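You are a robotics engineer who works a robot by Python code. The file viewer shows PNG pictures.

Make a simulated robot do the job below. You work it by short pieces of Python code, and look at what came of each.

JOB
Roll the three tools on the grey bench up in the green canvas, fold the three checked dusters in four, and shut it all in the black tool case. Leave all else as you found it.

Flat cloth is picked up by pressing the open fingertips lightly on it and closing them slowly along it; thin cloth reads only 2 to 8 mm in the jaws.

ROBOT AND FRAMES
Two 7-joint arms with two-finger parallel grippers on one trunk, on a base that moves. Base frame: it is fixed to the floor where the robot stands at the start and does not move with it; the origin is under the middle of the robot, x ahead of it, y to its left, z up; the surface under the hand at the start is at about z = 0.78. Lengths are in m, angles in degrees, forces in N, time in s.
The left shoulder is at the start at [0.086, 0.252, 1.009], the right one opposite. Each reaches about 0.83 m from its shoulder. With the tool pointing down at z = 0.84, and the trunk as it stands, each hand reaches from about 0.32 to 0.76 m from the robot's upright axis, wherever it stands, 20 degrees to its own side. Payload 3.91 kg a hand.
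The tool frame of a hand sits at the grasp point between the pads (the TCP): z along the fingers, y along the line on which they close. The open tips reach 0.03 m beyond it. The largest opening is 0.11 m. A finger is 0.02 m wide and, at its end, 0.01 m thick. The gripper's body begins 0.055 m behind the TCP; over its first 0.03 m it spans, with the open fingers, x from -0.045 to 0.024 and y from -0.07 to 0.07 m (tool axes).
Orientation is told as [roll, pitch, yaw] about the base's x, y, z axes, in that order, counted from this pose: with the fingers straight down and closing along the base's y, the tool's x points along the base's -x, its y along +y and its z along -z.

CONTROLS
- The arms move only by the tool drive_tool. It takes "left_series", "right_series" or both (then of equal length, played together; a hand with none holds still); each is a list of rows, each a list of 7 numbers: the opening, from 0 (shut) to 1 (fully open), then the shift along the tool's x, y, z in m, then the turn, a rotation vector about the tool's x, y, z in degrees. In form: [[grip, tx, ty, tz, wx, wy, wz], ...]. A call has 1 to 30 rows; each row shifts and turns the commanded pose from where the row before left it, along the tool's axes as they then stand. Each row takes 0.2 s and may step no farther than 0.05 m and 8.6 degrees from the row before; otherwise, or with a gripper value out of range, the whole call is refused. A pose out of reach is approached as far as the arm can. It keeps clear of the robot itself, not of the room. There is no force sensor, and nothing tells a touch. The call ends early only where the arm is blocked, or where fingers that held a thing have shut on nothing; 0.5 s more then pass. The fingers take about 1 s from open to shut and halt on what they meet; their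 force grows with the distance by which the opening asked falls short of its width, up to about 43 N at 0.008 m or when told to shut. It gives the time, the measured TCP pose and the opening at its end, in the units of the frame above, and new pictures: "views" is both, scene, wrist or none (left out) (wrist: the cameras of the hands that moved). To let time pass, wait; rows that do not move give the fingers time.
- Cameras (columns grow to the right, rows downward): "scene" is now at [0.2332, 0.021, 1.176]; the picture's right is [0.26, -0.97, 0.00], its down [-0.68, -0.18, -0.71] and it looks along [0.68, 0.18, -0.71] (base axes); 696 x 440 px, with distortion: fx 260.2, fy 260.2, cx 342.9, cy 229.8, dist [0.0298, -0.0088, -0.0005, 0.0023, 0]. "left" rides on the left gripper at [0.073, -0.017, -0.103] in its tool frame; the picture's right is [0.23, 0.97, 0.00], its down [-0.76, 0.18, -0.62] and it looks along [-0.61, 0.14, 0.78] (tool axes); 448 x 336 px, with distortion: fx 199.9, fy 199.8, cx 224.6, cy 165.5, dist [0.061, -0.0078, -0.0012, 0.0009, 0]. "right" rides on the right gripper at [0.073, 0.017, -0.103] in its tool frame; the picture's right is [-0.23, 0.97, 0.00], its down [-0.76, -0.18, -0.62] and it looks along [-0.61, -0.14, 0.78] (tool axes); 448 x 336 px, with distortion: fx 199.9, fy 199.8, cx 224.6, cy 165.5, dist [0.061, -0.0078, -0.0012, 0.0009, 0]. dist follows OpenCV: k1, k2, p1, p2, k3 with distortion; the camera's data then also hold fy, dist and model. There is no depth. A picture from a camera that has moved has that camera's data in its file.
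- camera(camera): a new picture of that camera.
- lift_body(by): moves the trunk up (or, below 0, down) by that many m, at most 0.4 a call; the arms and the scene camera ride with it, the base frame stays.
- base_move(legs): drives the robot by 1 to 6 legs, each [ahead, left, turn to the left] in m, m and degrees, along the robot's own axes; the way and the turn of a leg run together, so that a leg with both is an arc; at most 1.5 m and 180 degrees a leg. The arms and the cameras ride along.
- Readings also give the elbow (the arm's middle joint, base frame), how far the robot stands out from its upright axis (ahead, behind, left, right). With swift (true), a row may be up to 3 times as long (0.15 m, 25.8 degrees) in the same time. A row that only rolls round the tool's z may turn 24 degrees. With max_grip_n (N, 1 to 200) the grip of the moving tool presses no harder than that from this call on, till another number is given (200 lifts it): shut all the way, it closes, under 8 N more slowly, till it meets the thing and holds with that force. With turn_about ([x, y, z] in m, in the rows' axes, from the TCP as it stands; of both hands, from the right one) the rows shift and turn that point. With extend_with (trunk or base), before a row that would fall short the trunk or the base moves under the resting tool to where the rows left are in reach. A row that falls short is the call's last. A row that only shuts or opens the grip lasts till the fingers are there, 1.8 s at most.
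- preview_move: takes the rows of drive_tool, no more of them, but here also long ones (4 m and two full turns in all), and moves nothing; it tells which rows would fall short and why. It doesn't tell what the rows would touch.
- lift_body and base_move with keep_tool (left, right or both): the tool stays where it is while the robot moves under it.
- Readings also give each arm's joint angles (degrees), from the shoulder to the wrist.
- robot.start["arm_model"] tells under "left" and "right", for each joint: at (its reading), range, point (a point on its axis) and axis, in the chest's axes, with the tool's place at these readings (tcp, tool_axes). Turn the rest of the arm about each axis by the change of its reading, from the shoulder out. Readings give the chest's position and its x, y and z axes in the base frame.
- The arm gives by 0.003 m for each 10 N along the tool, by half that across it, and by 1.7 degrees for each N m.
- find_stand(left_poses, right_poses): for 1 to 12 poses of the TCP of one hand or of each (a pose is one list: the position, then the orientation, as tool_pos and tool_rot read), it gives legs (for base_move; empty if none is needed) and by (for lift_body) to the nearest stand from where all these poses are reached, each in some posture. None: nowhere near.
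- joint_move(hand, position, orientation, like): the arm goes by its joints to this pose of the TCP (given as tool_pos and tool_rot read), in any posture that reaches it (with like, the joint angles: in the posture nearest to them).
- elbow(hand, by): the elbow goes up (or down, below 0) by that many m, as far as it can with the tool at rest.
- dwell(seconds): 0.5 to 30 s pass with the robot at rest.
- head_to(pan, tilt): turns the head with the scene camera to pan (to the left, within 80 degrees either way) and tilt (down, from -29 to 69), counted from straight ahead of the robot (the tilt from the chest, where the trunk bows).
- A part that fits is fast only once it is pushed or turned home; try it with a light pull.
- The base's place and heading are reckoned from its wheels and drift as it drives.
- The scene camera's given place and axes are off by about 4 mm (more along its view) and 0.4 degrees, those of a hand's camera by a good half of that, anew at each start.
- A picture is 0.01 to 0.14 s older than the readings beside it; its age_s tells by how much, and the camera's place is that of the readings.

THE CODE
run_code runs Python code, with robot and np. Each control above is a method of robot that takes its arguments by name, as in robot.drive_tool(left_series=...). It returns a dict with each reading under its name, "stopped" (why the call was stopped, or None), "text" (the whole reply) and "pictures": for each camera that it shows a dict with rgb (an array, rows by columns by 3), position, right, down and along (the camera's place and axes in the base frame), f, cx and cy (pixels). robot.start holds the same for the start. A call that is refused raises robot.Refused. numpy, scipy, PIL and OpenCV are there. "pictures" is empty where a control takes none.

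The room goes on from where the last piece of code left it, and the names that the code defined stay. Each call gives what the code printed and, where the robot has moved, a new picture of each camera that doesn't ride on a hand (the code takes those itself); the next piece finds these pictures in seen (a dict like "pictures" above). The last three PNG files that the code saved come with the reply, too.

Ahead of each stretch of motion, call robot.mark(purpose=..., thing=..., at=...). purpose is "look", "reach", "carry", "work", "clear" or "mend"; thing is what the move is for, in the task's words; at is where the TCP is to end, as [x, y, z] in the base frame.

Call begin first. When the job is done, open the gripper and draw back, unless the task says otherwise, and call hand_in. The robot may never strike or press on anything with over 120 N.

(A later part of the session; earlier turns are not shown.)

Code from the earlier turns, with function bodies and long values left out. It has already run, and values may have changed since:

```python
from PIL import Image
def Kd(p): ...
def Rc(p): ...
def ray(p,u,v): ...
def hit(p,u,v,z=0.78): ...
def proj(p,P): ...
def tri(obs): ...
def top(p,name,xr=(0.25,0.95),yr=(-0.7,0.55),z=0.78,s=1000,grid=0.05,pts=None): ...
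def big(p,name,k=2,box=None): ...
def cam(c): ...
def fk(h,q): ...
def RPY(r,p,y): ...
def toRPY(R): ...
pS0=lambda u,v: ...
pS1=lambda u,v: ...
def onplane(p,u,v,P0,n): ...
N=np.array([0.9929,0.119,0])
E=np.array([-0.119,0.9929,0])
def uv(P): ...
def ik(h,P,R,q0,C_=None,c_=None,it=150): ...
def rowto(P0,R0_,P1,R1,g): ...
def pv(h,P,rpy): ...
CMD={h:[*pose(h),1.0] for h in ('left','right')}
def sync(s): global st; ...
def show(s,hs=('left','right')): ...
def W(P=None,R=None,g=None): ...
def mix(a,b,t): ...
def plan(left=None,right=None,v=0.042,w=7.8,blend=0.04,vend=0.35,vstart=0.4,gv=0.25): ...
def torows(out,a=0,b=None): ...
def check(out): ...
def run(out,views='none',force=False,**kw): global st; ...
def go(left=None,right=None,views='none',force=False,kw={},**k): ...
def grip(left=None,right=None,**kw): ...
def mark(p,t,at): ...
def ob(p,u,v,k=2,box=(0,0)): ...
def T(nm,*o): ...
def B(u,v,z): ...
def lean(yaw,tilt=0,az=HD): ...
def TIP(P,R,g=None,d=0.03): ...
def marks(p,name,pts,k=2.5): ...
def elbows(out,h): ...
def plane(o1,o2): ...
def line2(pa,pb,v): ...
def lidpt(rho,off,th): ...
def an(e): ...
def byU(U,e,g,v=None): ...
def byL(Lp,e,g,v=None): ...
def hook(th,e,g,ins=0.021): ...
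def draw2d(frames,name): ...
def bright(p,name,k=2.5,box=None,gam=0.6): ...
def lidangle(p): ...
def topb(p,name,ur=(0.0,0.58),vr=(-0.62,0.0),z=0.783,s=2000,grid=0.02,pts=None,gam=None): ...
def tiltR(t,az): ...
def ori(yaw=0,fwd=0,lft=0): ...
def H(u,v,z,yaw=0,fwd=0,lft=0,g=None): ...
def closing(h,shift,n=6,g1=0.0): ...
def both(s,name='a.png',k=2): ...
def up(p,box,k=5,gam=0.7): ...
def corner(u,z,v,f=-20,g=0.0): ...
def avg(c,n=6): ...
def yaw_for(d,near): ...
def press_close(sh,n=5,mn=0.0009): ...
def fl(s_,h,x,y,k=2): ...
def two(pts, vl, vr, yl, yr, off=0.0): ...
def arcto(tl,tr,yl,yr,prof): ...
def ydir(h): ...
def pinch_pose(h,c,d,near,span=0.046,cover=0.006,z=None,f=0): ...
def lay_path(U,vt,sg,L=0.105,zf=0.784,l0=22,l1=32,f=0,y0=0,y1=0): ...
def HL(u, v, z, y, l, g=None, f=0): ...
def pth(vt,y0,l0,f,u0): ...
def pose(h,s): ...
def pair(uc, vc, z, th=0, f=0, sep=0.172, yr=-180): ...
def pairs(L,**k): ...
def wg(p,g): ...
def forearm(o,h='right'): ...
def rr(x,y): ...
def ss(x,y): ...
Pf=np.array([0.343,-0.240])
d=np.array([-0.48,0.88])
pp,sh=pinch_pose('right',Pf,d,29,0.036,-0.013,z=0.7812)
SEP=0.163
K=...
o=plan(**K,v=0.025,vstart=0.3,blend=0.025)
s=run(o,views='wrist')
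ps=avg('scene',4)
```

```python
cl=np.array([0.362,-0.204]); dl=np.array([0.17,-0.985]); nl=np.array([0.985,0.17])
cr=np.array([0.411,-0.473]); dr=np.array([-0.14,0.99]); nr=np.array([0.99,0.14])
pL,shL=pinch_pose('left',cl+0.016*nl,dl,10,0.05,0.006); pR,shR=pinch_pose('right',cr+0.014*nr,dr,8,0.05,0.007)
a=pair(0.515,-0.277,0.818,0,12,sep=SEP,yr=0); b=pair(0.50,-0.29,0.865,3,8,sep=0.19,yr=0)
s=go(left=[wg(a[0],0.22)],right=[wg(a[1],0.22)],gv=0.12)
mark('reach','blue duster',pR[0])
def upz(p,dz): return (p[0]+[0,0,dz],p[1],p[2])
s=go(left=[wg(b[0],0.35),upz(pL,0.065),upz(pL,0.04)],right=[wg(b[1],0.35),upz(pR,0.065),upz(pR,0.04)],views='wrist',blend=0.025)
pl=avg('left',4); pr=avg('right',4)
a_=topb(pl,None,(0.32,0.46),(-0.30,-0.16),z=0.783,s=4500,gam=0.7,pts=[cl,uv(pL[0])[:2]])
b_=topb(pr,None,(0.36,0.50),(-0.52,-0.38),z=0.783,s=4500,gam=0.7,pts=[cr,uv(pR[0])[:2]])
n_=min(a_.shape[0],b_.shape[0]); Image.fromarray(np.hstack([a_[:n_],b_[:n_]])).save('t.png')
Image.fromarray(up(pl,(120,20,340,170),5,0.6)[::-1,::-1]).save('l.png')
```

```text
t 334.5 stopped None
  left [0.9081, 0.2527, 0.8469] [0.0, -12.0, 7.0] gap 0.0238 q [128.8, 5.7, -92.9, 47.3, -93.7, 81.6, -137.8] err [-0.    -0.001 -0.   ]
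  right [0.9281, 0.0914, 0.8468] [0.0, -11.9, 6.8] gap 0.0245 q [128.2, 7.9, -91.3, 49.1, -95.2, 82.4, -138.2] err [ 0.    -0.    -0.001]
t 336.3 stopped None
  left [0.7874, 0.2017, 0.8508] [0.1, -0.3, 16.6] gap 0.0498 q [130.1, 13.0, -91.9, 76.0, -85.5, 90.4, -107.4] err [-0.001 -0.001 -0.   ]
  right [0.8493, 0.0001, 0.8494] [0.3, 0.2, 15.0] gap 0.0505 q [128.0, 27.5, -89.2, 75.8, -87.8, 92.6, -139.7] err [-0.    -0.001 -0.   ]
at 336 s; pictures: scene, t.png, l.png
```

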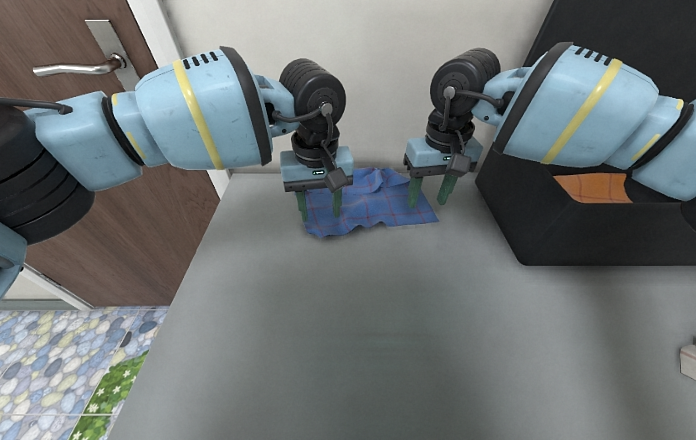

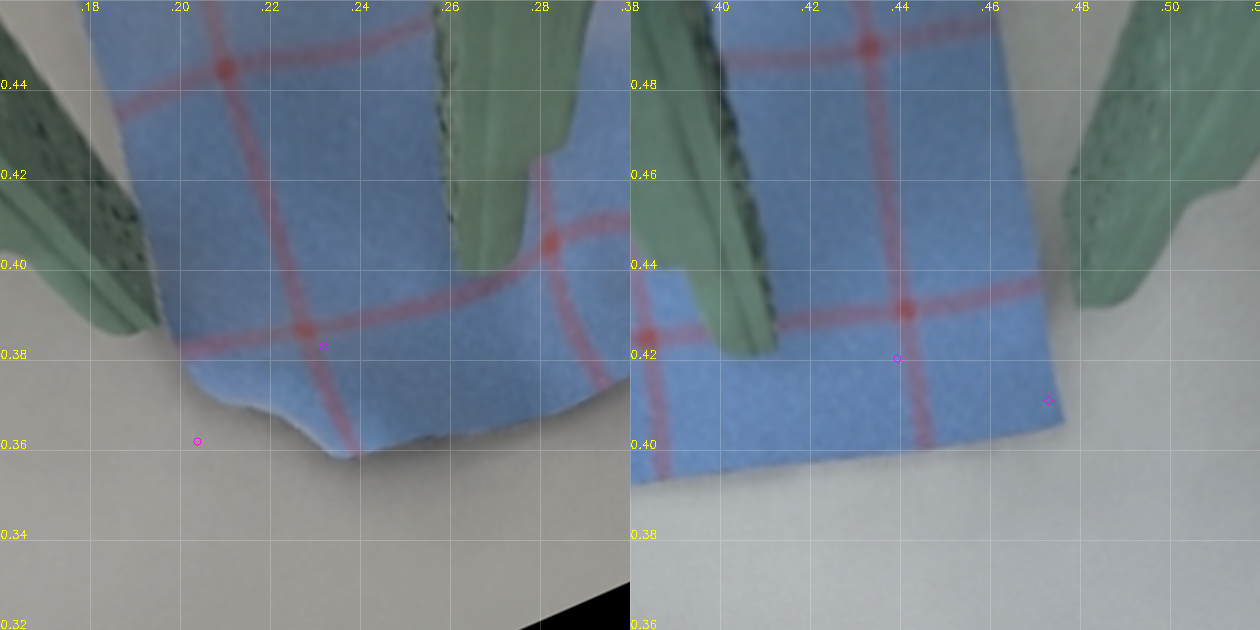

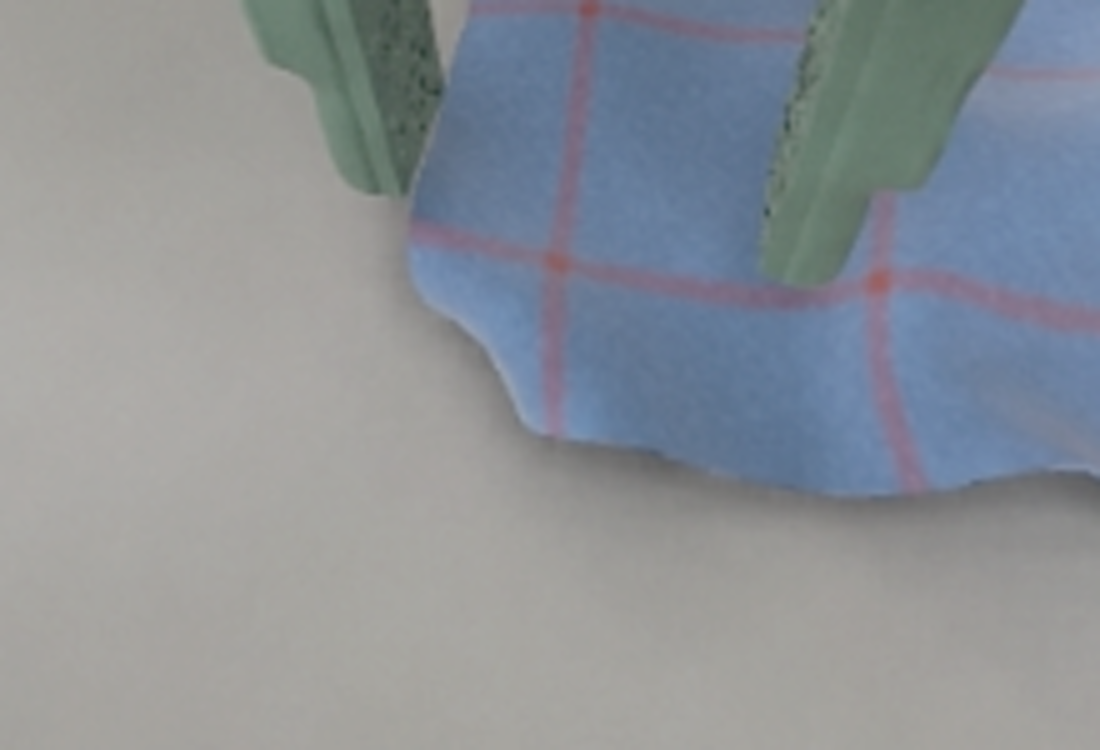

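```python
cl=np.array([0.355,-0.210]); dl=np.array([0.24,-0.97]); nl=np.array([0.96,0.28])
cr=np.array([0.406,-0.476]); dr=np.array([-0.13,0.99]); nr=np.array([0.99,0.13])
pL,shL=pinch_pose('left',cl+0.018*nl,dl,14,0.05,0.006,z=0.7815); pR,shR=pinch_pose('right',cr+0.015*nr,dr,8,0.05,0.007)
s=go(left=[upz(pL,0.012),pL],right=[upz(pR,0.012),pR],vend=0.15,blend=0.005)
mark('work','blue duster',pR[0]+shR)
s=press_close({'left':shL,'right':shR},10)
both(s,'a0.png')
if min(s['left_finger_gap'],s['right_finger_gap'])>0.0015:
    s=go(left=[(CMD['left'][0]+[0,0,0.028],None,None)],right=[(CMD['right'][0]+[0,0,0.028],None,None)],views='wrist',v=0.012,vstart=0.3)
    both(s,'a.png')
print(uv(CMD['left'][0]),uv(CMD['right'][0]),np.linalg.norm(CMD['left'][0]-CMD['right'][0]))
```

```text
t 337.8 stopped None
  left [0.7851, 0.1977, 0.8143] [-0.1, -0.3, 20.7] gap 0.0498 q [126.9, 12.7, -93.5, 76.6, -87.9, 87.2, -102.5] err [ 0.    -0.001  0.003]
  right [0.8459, -0.0021, 0.8107] [-0.1, -0.1, 14.4] gap 0.0495 q [125.4, 28.4, -91.9, 77.5, -89.6, 88.2, -138.3] err [-0.001  0.001  0.001]
t 340.6 stopped None
  left [0.7936, 0.1748, 0.8145] [0.0, -0.2, 20.8] gap 0.0025 q [126.7, 8.3, -93.3, 71.4, -87.9, 87.5, -103.2] err [-0.    -0.001  0.003]
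  right [0.8398, 0.0213, 0.8107] [0.0, -0.3, 14.4] gap 0.0025 q [125.2, 25.8, -91.6, 77.4, -89.8, 88.2, -135.8] err [-0.    -0.     0.002]
t 341.8 stopped None
  left [0.7937, 0.175, 0.8397] [0.0, -0.2, 20.7] gap 0.0025 q [128.8, 8.3, -91.9, 71.3, -86.4, 89.7, -103.3] err [-0. -0.  0.]
  right [0.8407, 0.021, 0.837] [0.1, -0.2, 14.4] gap 0.0025 q [127.4, 25.7, -90.4, 77.2, -88.3, 90.8, -136.0] err [ 0.001 -0.001 -0.   ]
[ 0.386 -0.259  0.84 ] [ 0.413 -0.418  0.837] 0.16063955182524114
at 342 s; pictures: scene, a0.png, a.png
```

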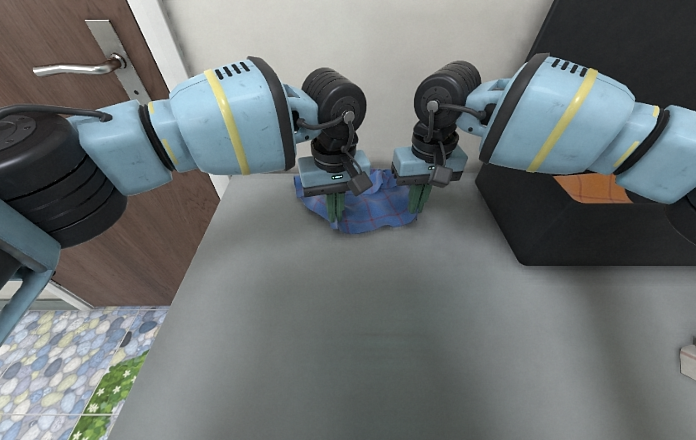

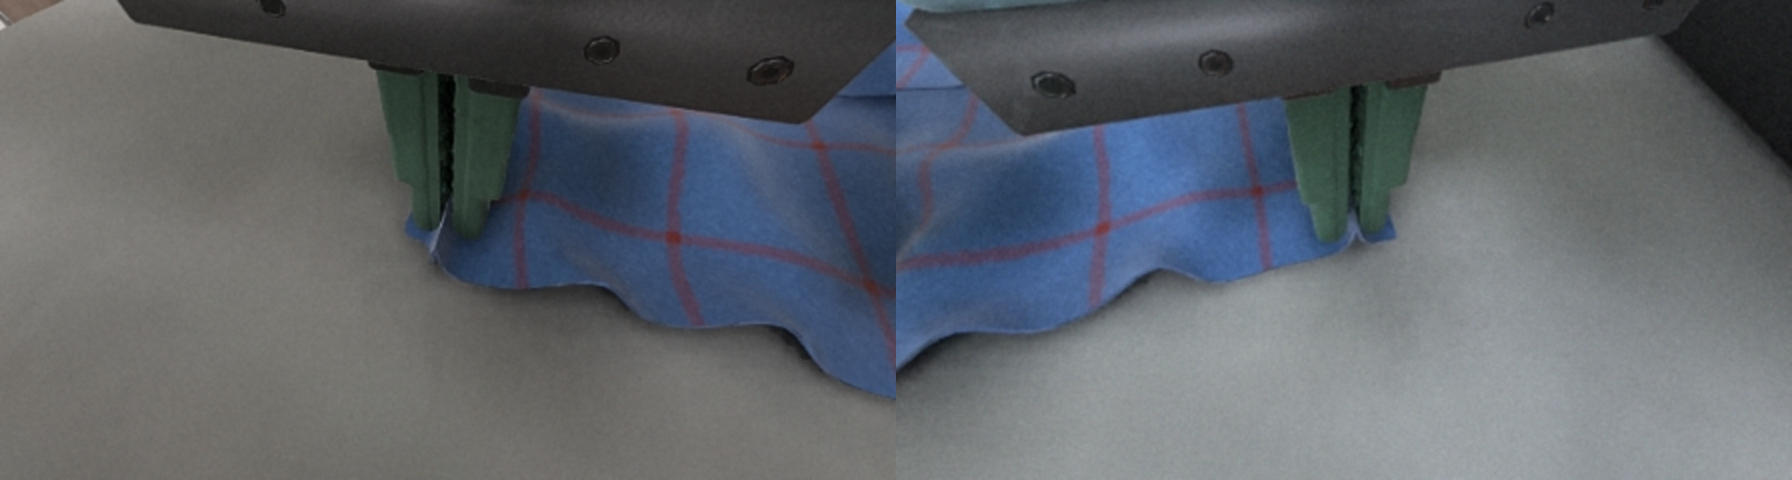

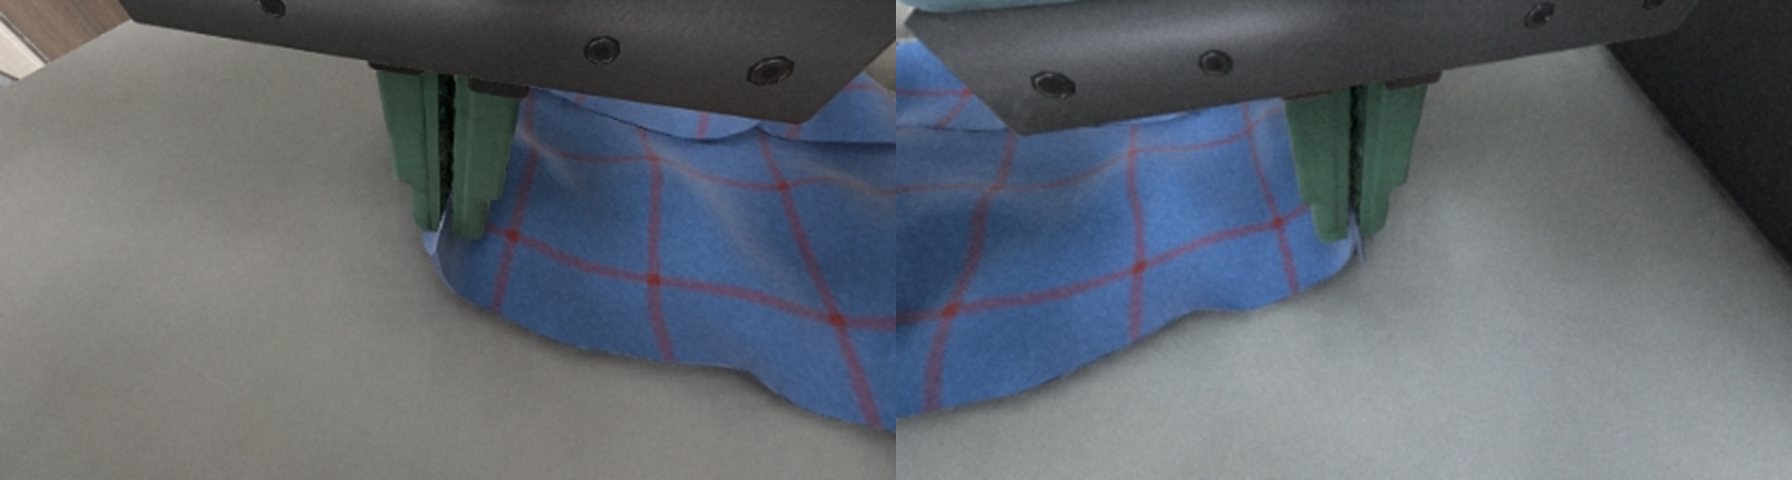

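```python
SEP=0.168
K=pairs([(0.37,-0.325,0.87,8,0),(0.33,-0.30,0.96,4,7),(0.30,-0.283,1.04,1,14),(0.29,-0.277,1.085,0,18)],sep=SEP,yr=0)
o=plan(**K,v=0.026,vstart=0.3); print(len(o['left']),check(o)[:300])
mark('work','blue duster',o['right'][-1][0])
s=run(o,views='wrist')
both(s,'a.png')
ps=cam('scene'); big(ps,'s.png',3,(170,0,520,330))
```

```text
14 every row is in reach
t 345.3 stopped None
  left [0.6814, 0.2286, 1.1135] [-0.1, -18.0, 6.7] gap 0.0025 q [155.6, 23.1, -77.1, 95.9, -76.3, 106.0, -104.1] err [-0. -0. -0.]
  right [0.7013, 0.0615, 1.1134] [-0.1, -18.1, 6.9] gap 0.0025 q [155.8, 25.0, -77.3, 97.2, -76.1, 106.2, -104.6] err [-0.    -0.001 -0.   ]
at 346 s; pictures: scene, a.png, s.png
```

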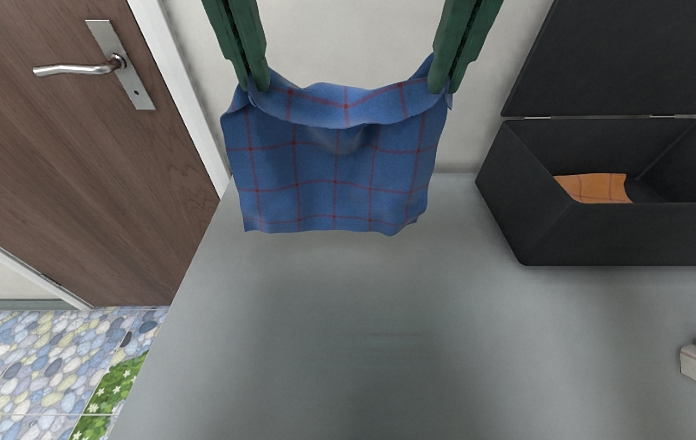

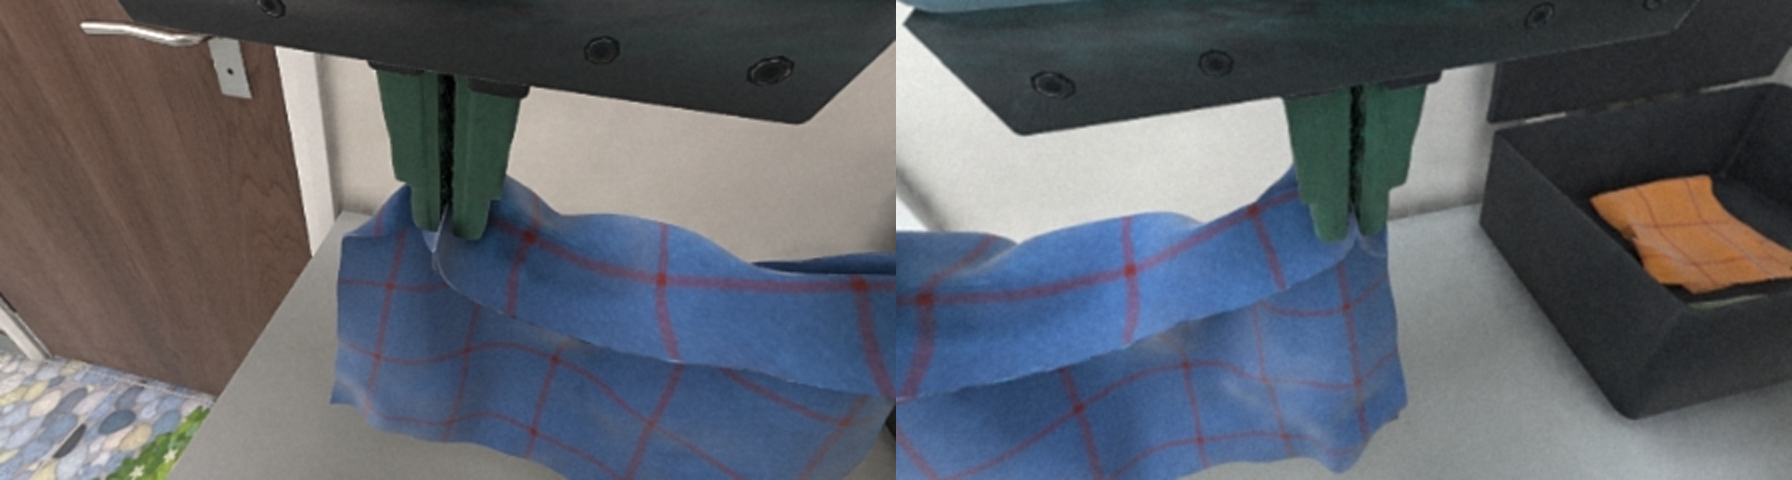

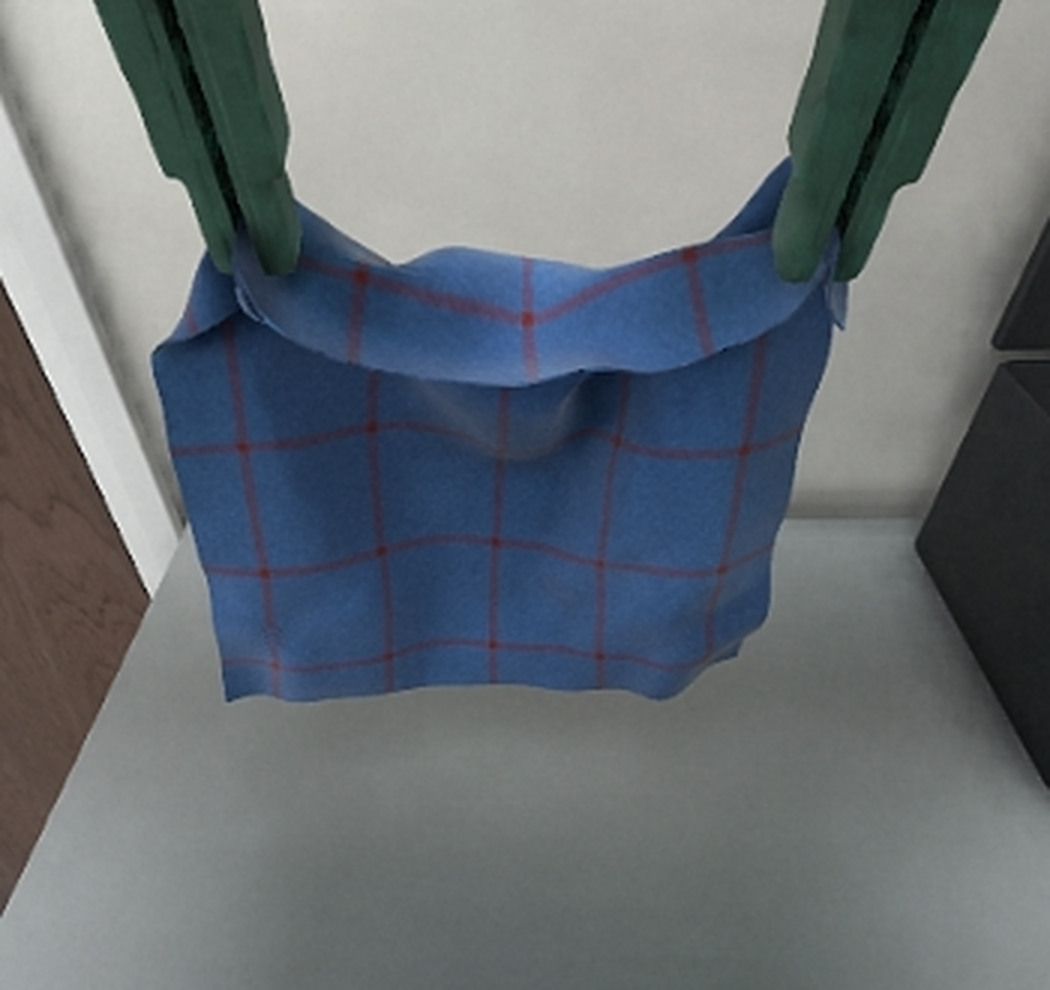

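```python
K=pairs([(0.265,-0.277,1.045,0,10),(0.298,-0.277,1.012,0,8),(0.368,-0.277,0.955,0,4),(0.44,-0.277,0.897,0,0)],sep=SEP,yr=0)
o=plan(**K,v=0.022,vstart=0.3,blend=0.02)
mark('work','blue duster',o['right'][-1][0])
s=run(o,views='wrist')
ps=avg('scene',5); topb(ps,'t.png',(0.24,0.54),(-0.48,-0.08),z=0.783,s=2800,gam=0.7)
```

```text
t 349.5 stopped None
  left [0.8394, 0.247, 0.9264] [0.1, -0.4, 6.9] gap 0.0025 q [135.2, 10.3, -87.8, 57.6, -84.1, 98.4, -132.1] err [-0.    -0.001 -0.001]
  right [0.8599, 0.0807, 0.9258] [-0.2, -0.1, 6.6] gap 0.0025 q [135.1, 12.2, -87.8, 58.9, -84.0, 98.7, -132.3] err [ 0.    -0.    -0.001]
at 350 s; pictures: scene, t.png
```

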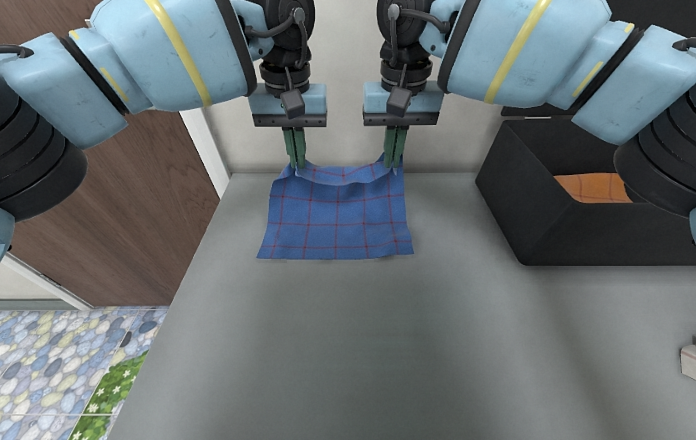

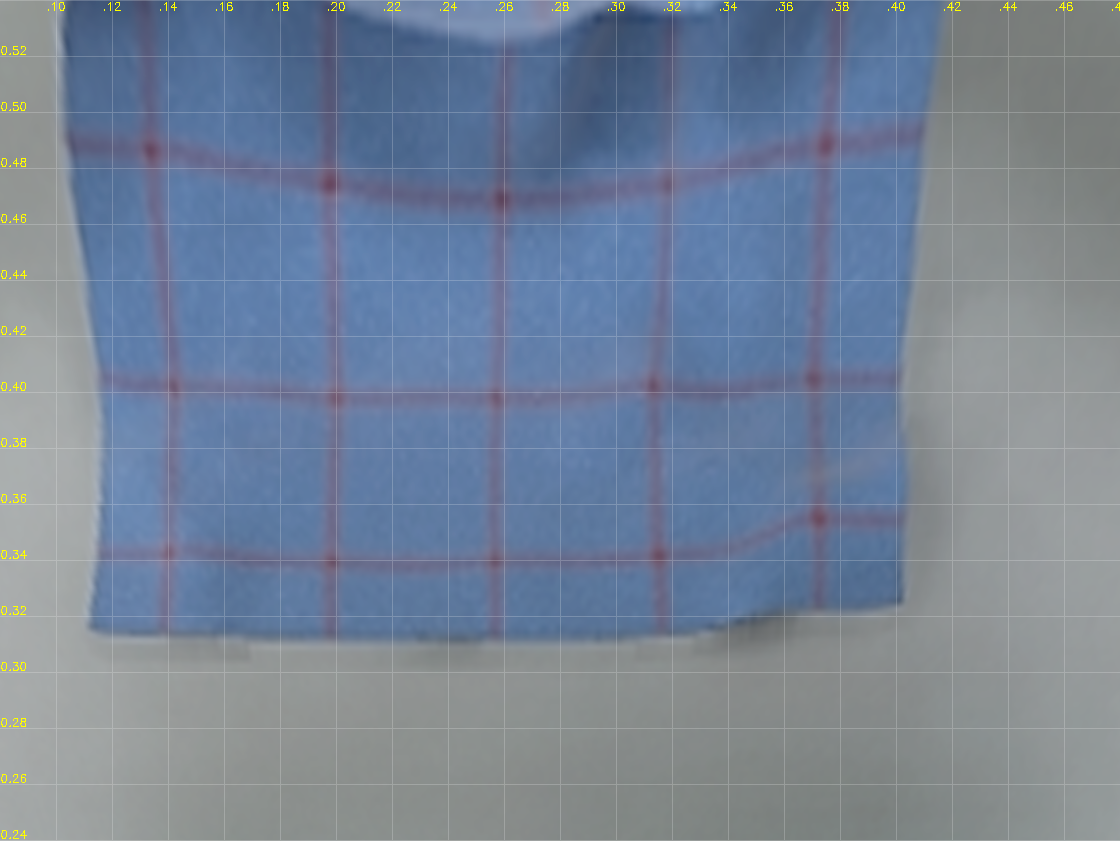

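```python
tm=np.array([0.330,-0.261]); th=1
K=pairs([(tm[0]+d,tm[1]-0.06*d,z,th,0) for d,z in [(0.088,0.878),(0.045,0.858),(0.0,0.832),(-0.001,0.797)]],sep=0.171,yr=0)
o=plan(**K,v=0.018,vstart=0.3,blend=0.015,vend=0.25)
mark('work','blue duster',o['right'][-1][0])
s=run(o,views='wrist')
both(s,'a.png')
ps=avg('scene',4); topb(ps,'t.png',(0.26,0.52),(-0.46,-0.08),z=0.783,s=3000,gam=0.7)
```

```text
t 352.6 stopped None
  left [0.7268, 0.2511, 0.8271] [0.1, 0.2, 7.6] gap 0.0025 q [127.3, 26.4, -91.7, 96.6, -88.1, 89.2, -109.2] err [ 0.001 -0.001  0.   ]
  right [0.7491, 0.0817, 0.8266] [0.2, 0.1, 7.8] gap 0.0025 q [127.1, 23.6, -91.5, 94.6, -88.1, 88.9, -109.8] err [-0.    -0.001 -0.   ]
at 353 s; pictures: scene, a.png, t.png
```

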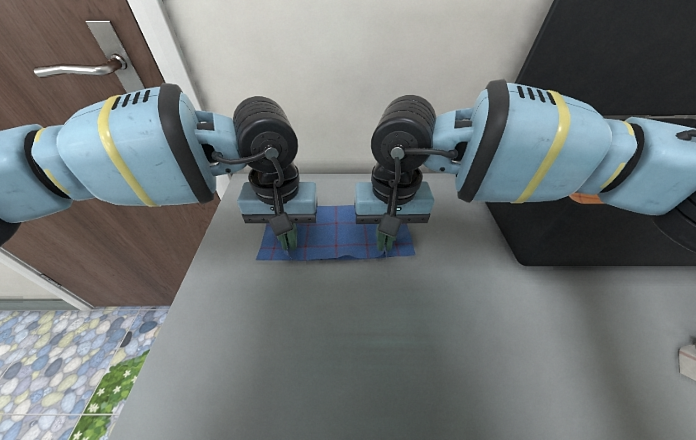

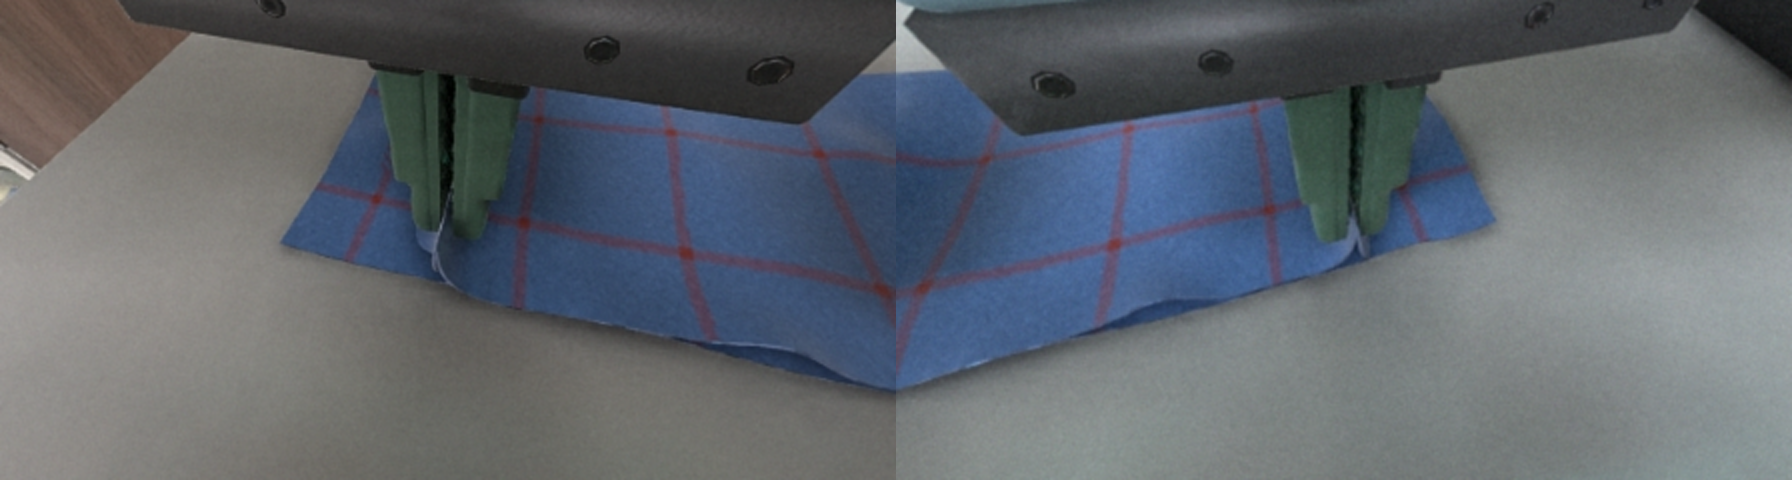

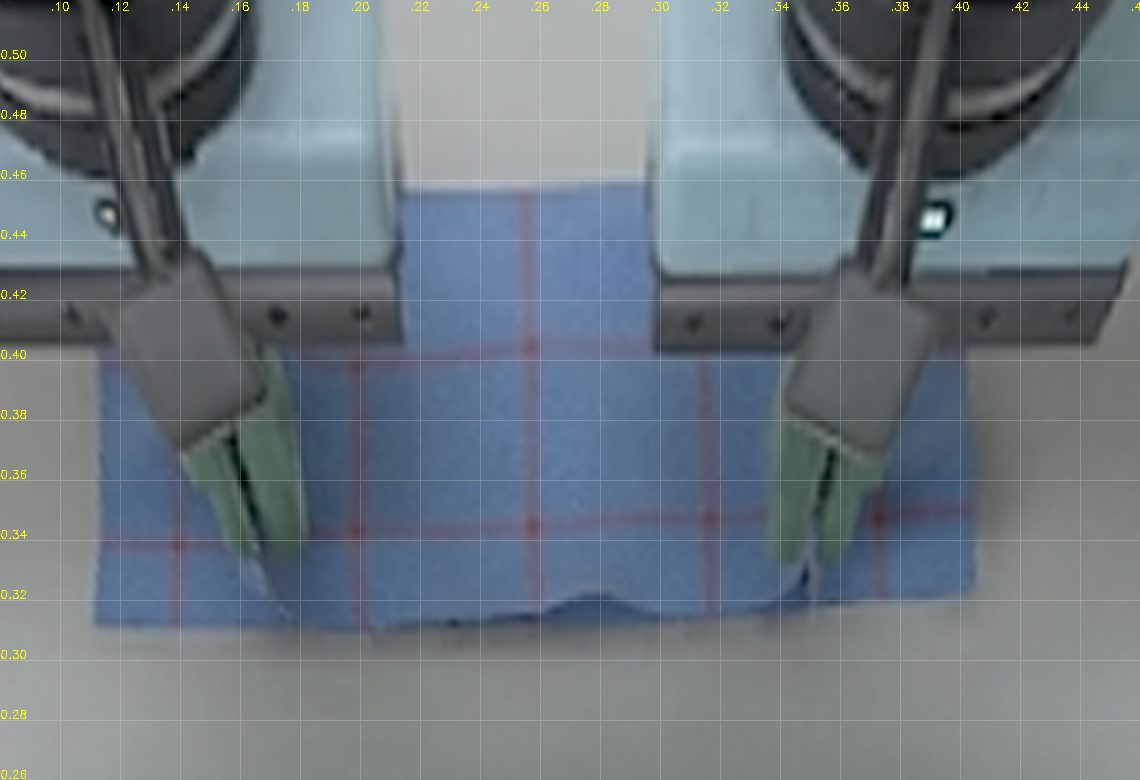

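```python
a0=pair(tm[0],tm[1],0.799,th,0,sep=0.171+0.046,yr=0); a1=pair(tm[0]+0.005,tm[1],0.85,th,0,sep=0.171+0.05,yr=0)
mark('clear','blue duster',H(0.385,-0.262,0.84)[0])
s=go(left=[wg(a0[0],0.46)],right=[wg(a0[1],0.46)],gv=0.12,vend=0.6)
s=go(left=[a1[0],H(0.33,-0.03,0.88,5,g=0.4)],right=[a1[1],H(0.385,-0.265,0.845,1,g=0.92)],views='wrist',blend=0.025)
ps=avg('scene',4); topb(ps,'t2.png',(0.26,0.52),(-0.46,-0.08),z=0.783,s=3000,gam=0.7)
pr=avg('right',4); topb(pr,'t.png',(0.26,0.52),(-0.46,-0.08),z=0.785,s=3000,gam=0.7)
```

```text
t 354.1 stopped None
  left [0.7239, 0.2739, 0.8285] [0.0, 0.1, 7.6] gap 0.0505 q [127.3, 30.0, -91.5, 98.6, -88.2, 89.4, -110.8] err [-0.    -0.001 -0.001]
  right [0.7534, 0.0594, 0.8287] [0.2, 0.1, 7.8] gap 0.051 q [127.2, 27.1, -91.3, 96.4, -88.1, 89.2, -111.6] err [-0. -0. -0.]
t 355.7 stopped None
  left [0.7116, 0.3964, 0.91] [-0.2, -0.2, 11.4] gap 0.0445 q [135.0, 46.7, -87.5, 101.1, -81.7, 97.7, -120.4] err [ 0. -0.  0.]
  right [0.7937, 0.1694, 0.8746] [0.1, 0.0, 7.8] gap 0.1017 q [131.5, 5.4, -89.8, 68.0, -84.5, 93.0, -118.2] err [-0. -0. -0.]
at 356 s; pictures: scene, t2.png, t.png
```

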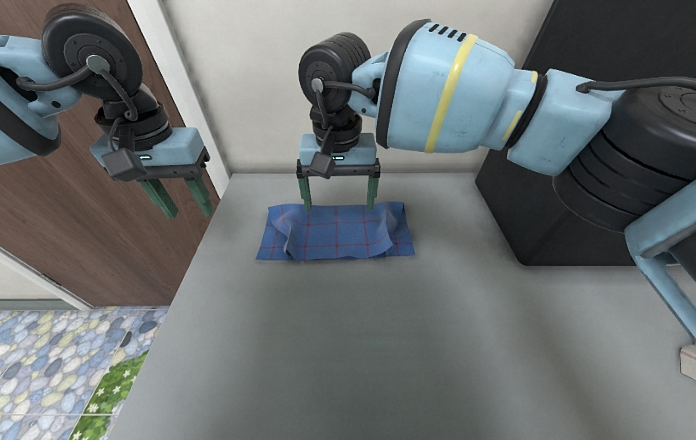

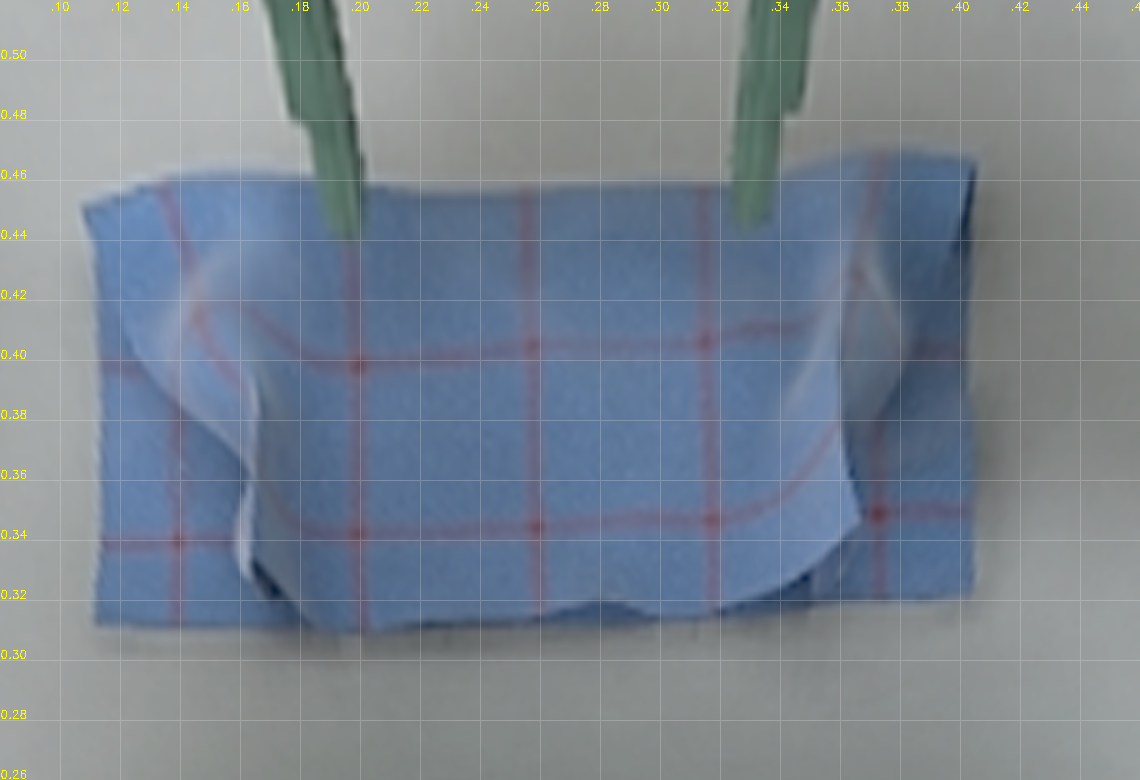

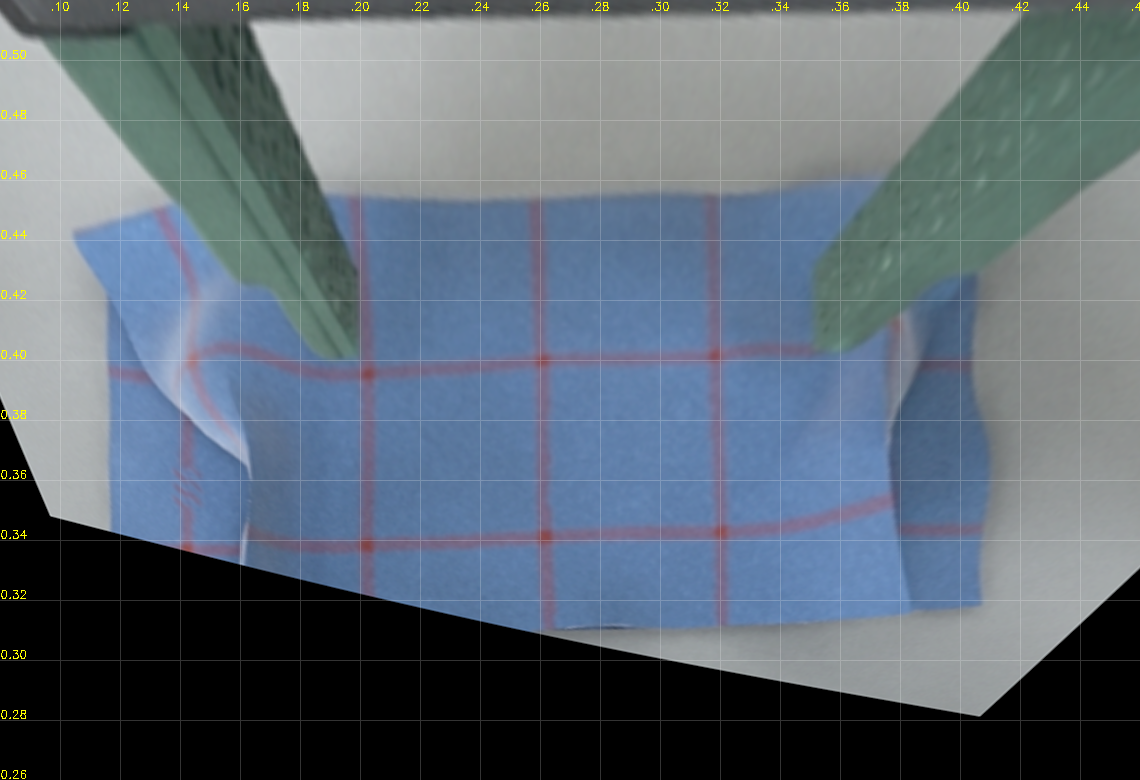

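```python
c=(0.384,-0.261); yw=1; g0=0.106/0.11
tg=H(c[0],c[1],0.7797,yw,g=g0)
mark('reach','blue duster',tg[0])
s=go(right=[H(c[0],c[1],0.80,yw,g=g0),tg],vend=0.15,blend=0.015)
mark('work','blue duster',tg[0])
P,R,g=CMD['right']
ez=s['right_tool_pos'][2]-P[2]; P=P+[0,0,-np.clip(0.0017-ez,-0.002,0.002)]
l=[[P+[0,0,1e-5*(i%2)],R,g+(0.016/0.11-g)*i/16] for i in range(17)]
s=run({'right':l},views='wrist',max_grip_n=200)
big(s['pictures']['right'],'r0.png',2)
P=P+[0,0,0.003]; g=CMD['right'][2]
s=run({'right':[[P,R,g],[P,R,0.0]]+[[P,R,0.0]]*3},max_grip_n=10,views='wrist')
big(s['pictures']['right'],'r.png',2)
ps=avg('scene',4); big(ps,'s.png',4,(220,130,460,300))
```

```text
t 356.8 stopped None
  right [0.7922, 0.1732, 0.8113] [0.2, -0.2, 7.8] gap 0.1057 q [125.9, 5.3, -92.6, 68.8, -88.5, 87.6, -117.4] err [-0.    -0.     0.002]
t 363.0 stopped None
  right [0.7925, 0.1738, 0.8115] [0.3, -0.3, 7.6] gap 0.0155 q [125.9, 5.3, -92.5, 68.9, -88.6, 87.5, -117.2] err [0.    0.    0.002]
t 364.6 stopped None
  right [0.792, 0.173, 0.8127] [0.0, 0.0, 7.6] gap 0.0065 q [126.0, 5.2, -92.5, 68.7, -88.4, 88.0, -117.2] err [-0.    -0.001  0.   ]
at 365 s; pictures: scene, r0.png, r.png, s.png
```

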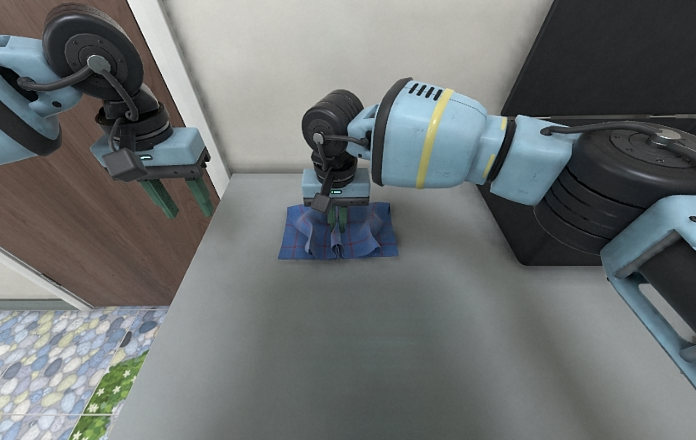

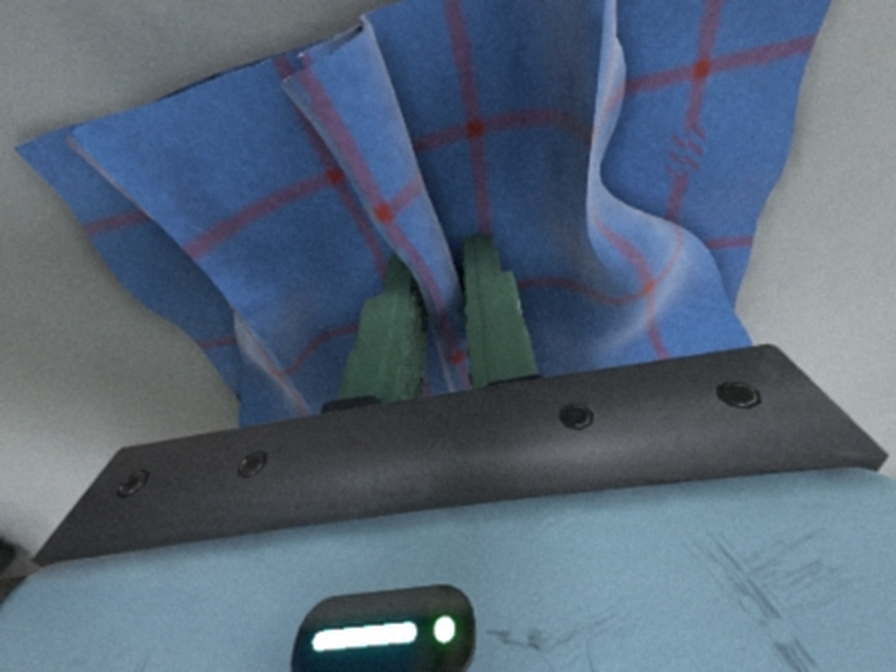

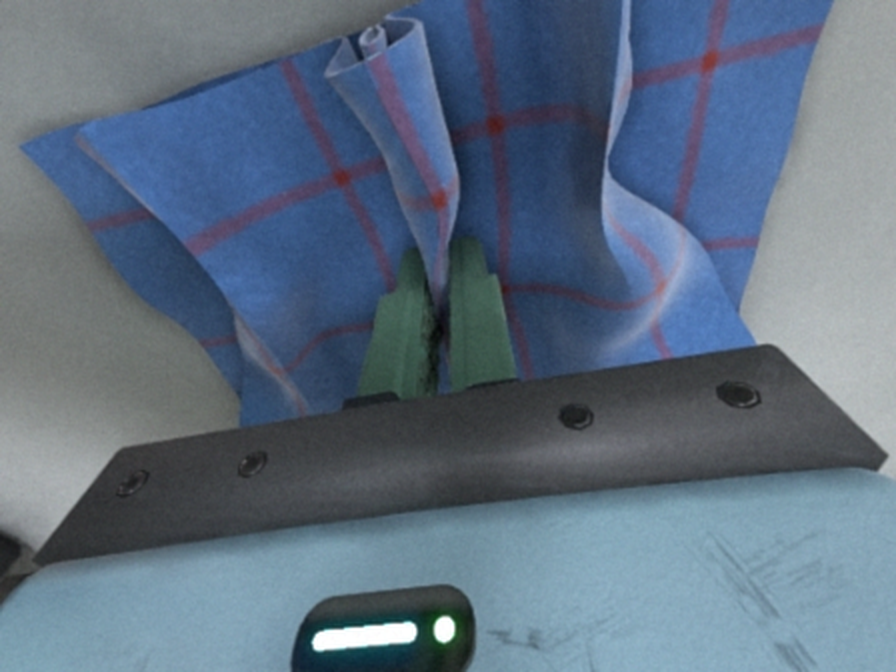

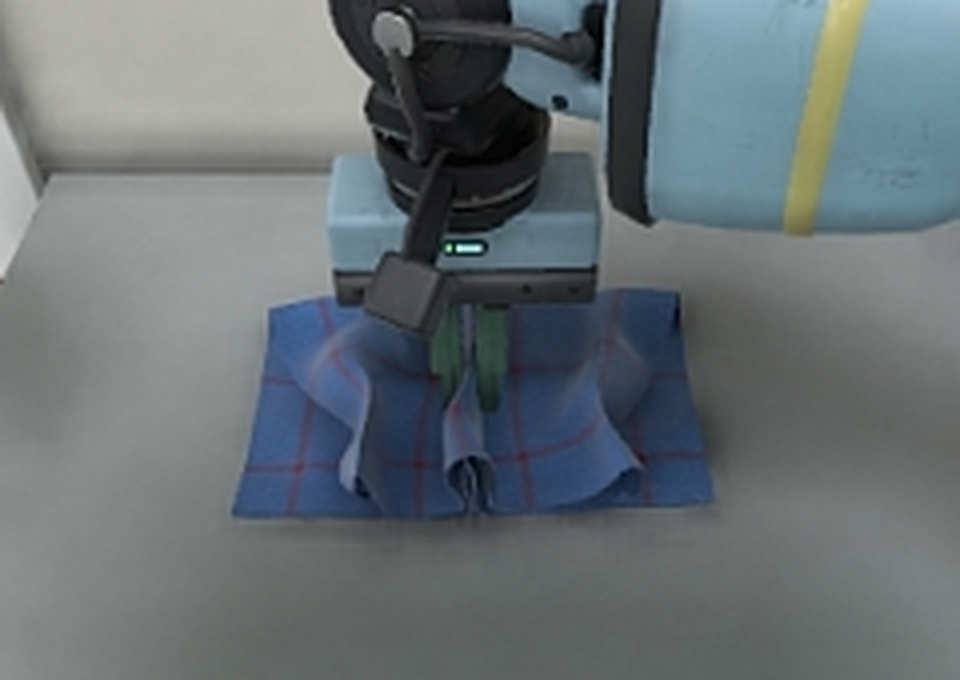

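```python
tg=H(c[0],c[1],0.85,yw,g=0)
mark('work','blue duster',tg[0])
s=go(right=[tg],views='wrist',v=0.012,vstart=0.3,kw=dict(max_grip_n=8))
big(s['pictures']['right'],'r.png',2)
ps=avg('scene',4); big(ps,'s.png',4,(220,130,460,300))
```

```text
t 366.4 stopped None
  right [0.7923, 0.1728, 0.8799] [0.1, 0.0, 7.7] gap 0.0065 q [131.5, 4.8, -88.9, 67.5, -84.7, 93.8, -117.9] err [-0.    -0.001 -0.   ]
at 367 s; pictures: scene, r.png, s.png
```

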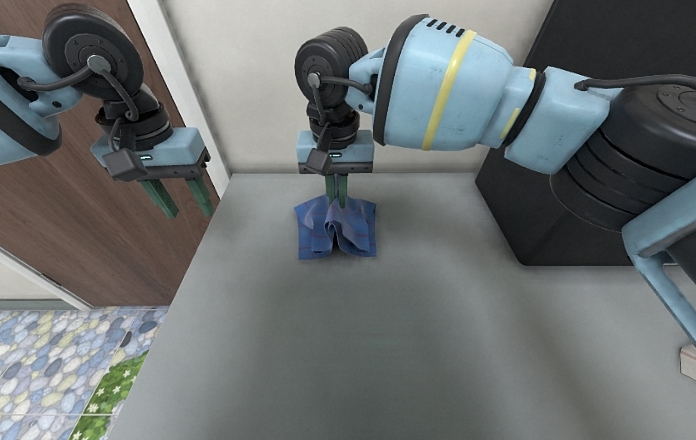

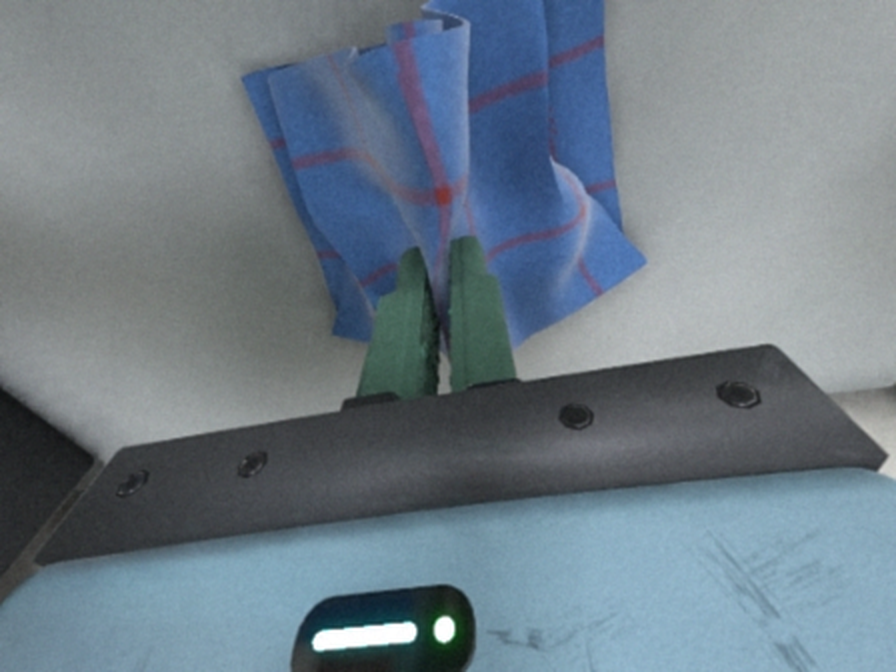

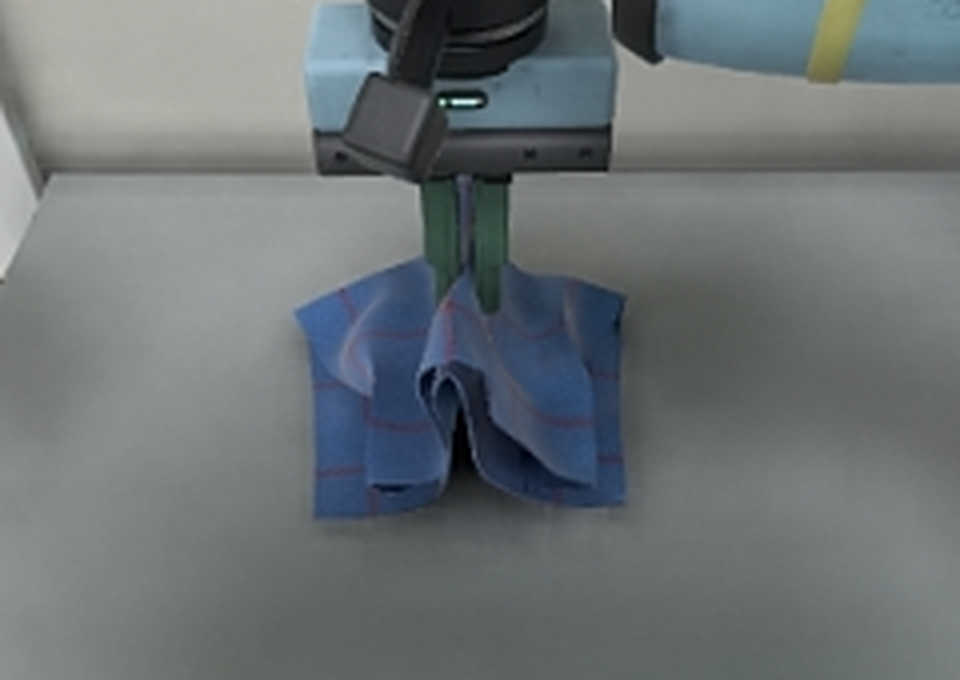

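```python
tg=H(0.385,-0.36,1.01,-2,2,0)
mark('carry','blue duster',tg[0])
s=go(right=[H(c[0],c[1]-0.003,0.92,0),tg],views='wrist',v=0.02,vstart=0.3,blend=0.03)
big(s['pictures']['right'],'r.png',2)
ps=cam('scene'); big(ps,'s.png',5,(320,50,520,240))
```

```text
t 369.5 stopped None
  right [0.8039, 0.0744, 1.04] [0.2, -2.2, 4.7] gap 0.0065 q [147.4, 16.2, -86.6, 68.9, -74.7, 104.9, -122.5] err [-0.    -0.001  0.   ]
at 370 s; pictures: scene, r.png, s.png
```

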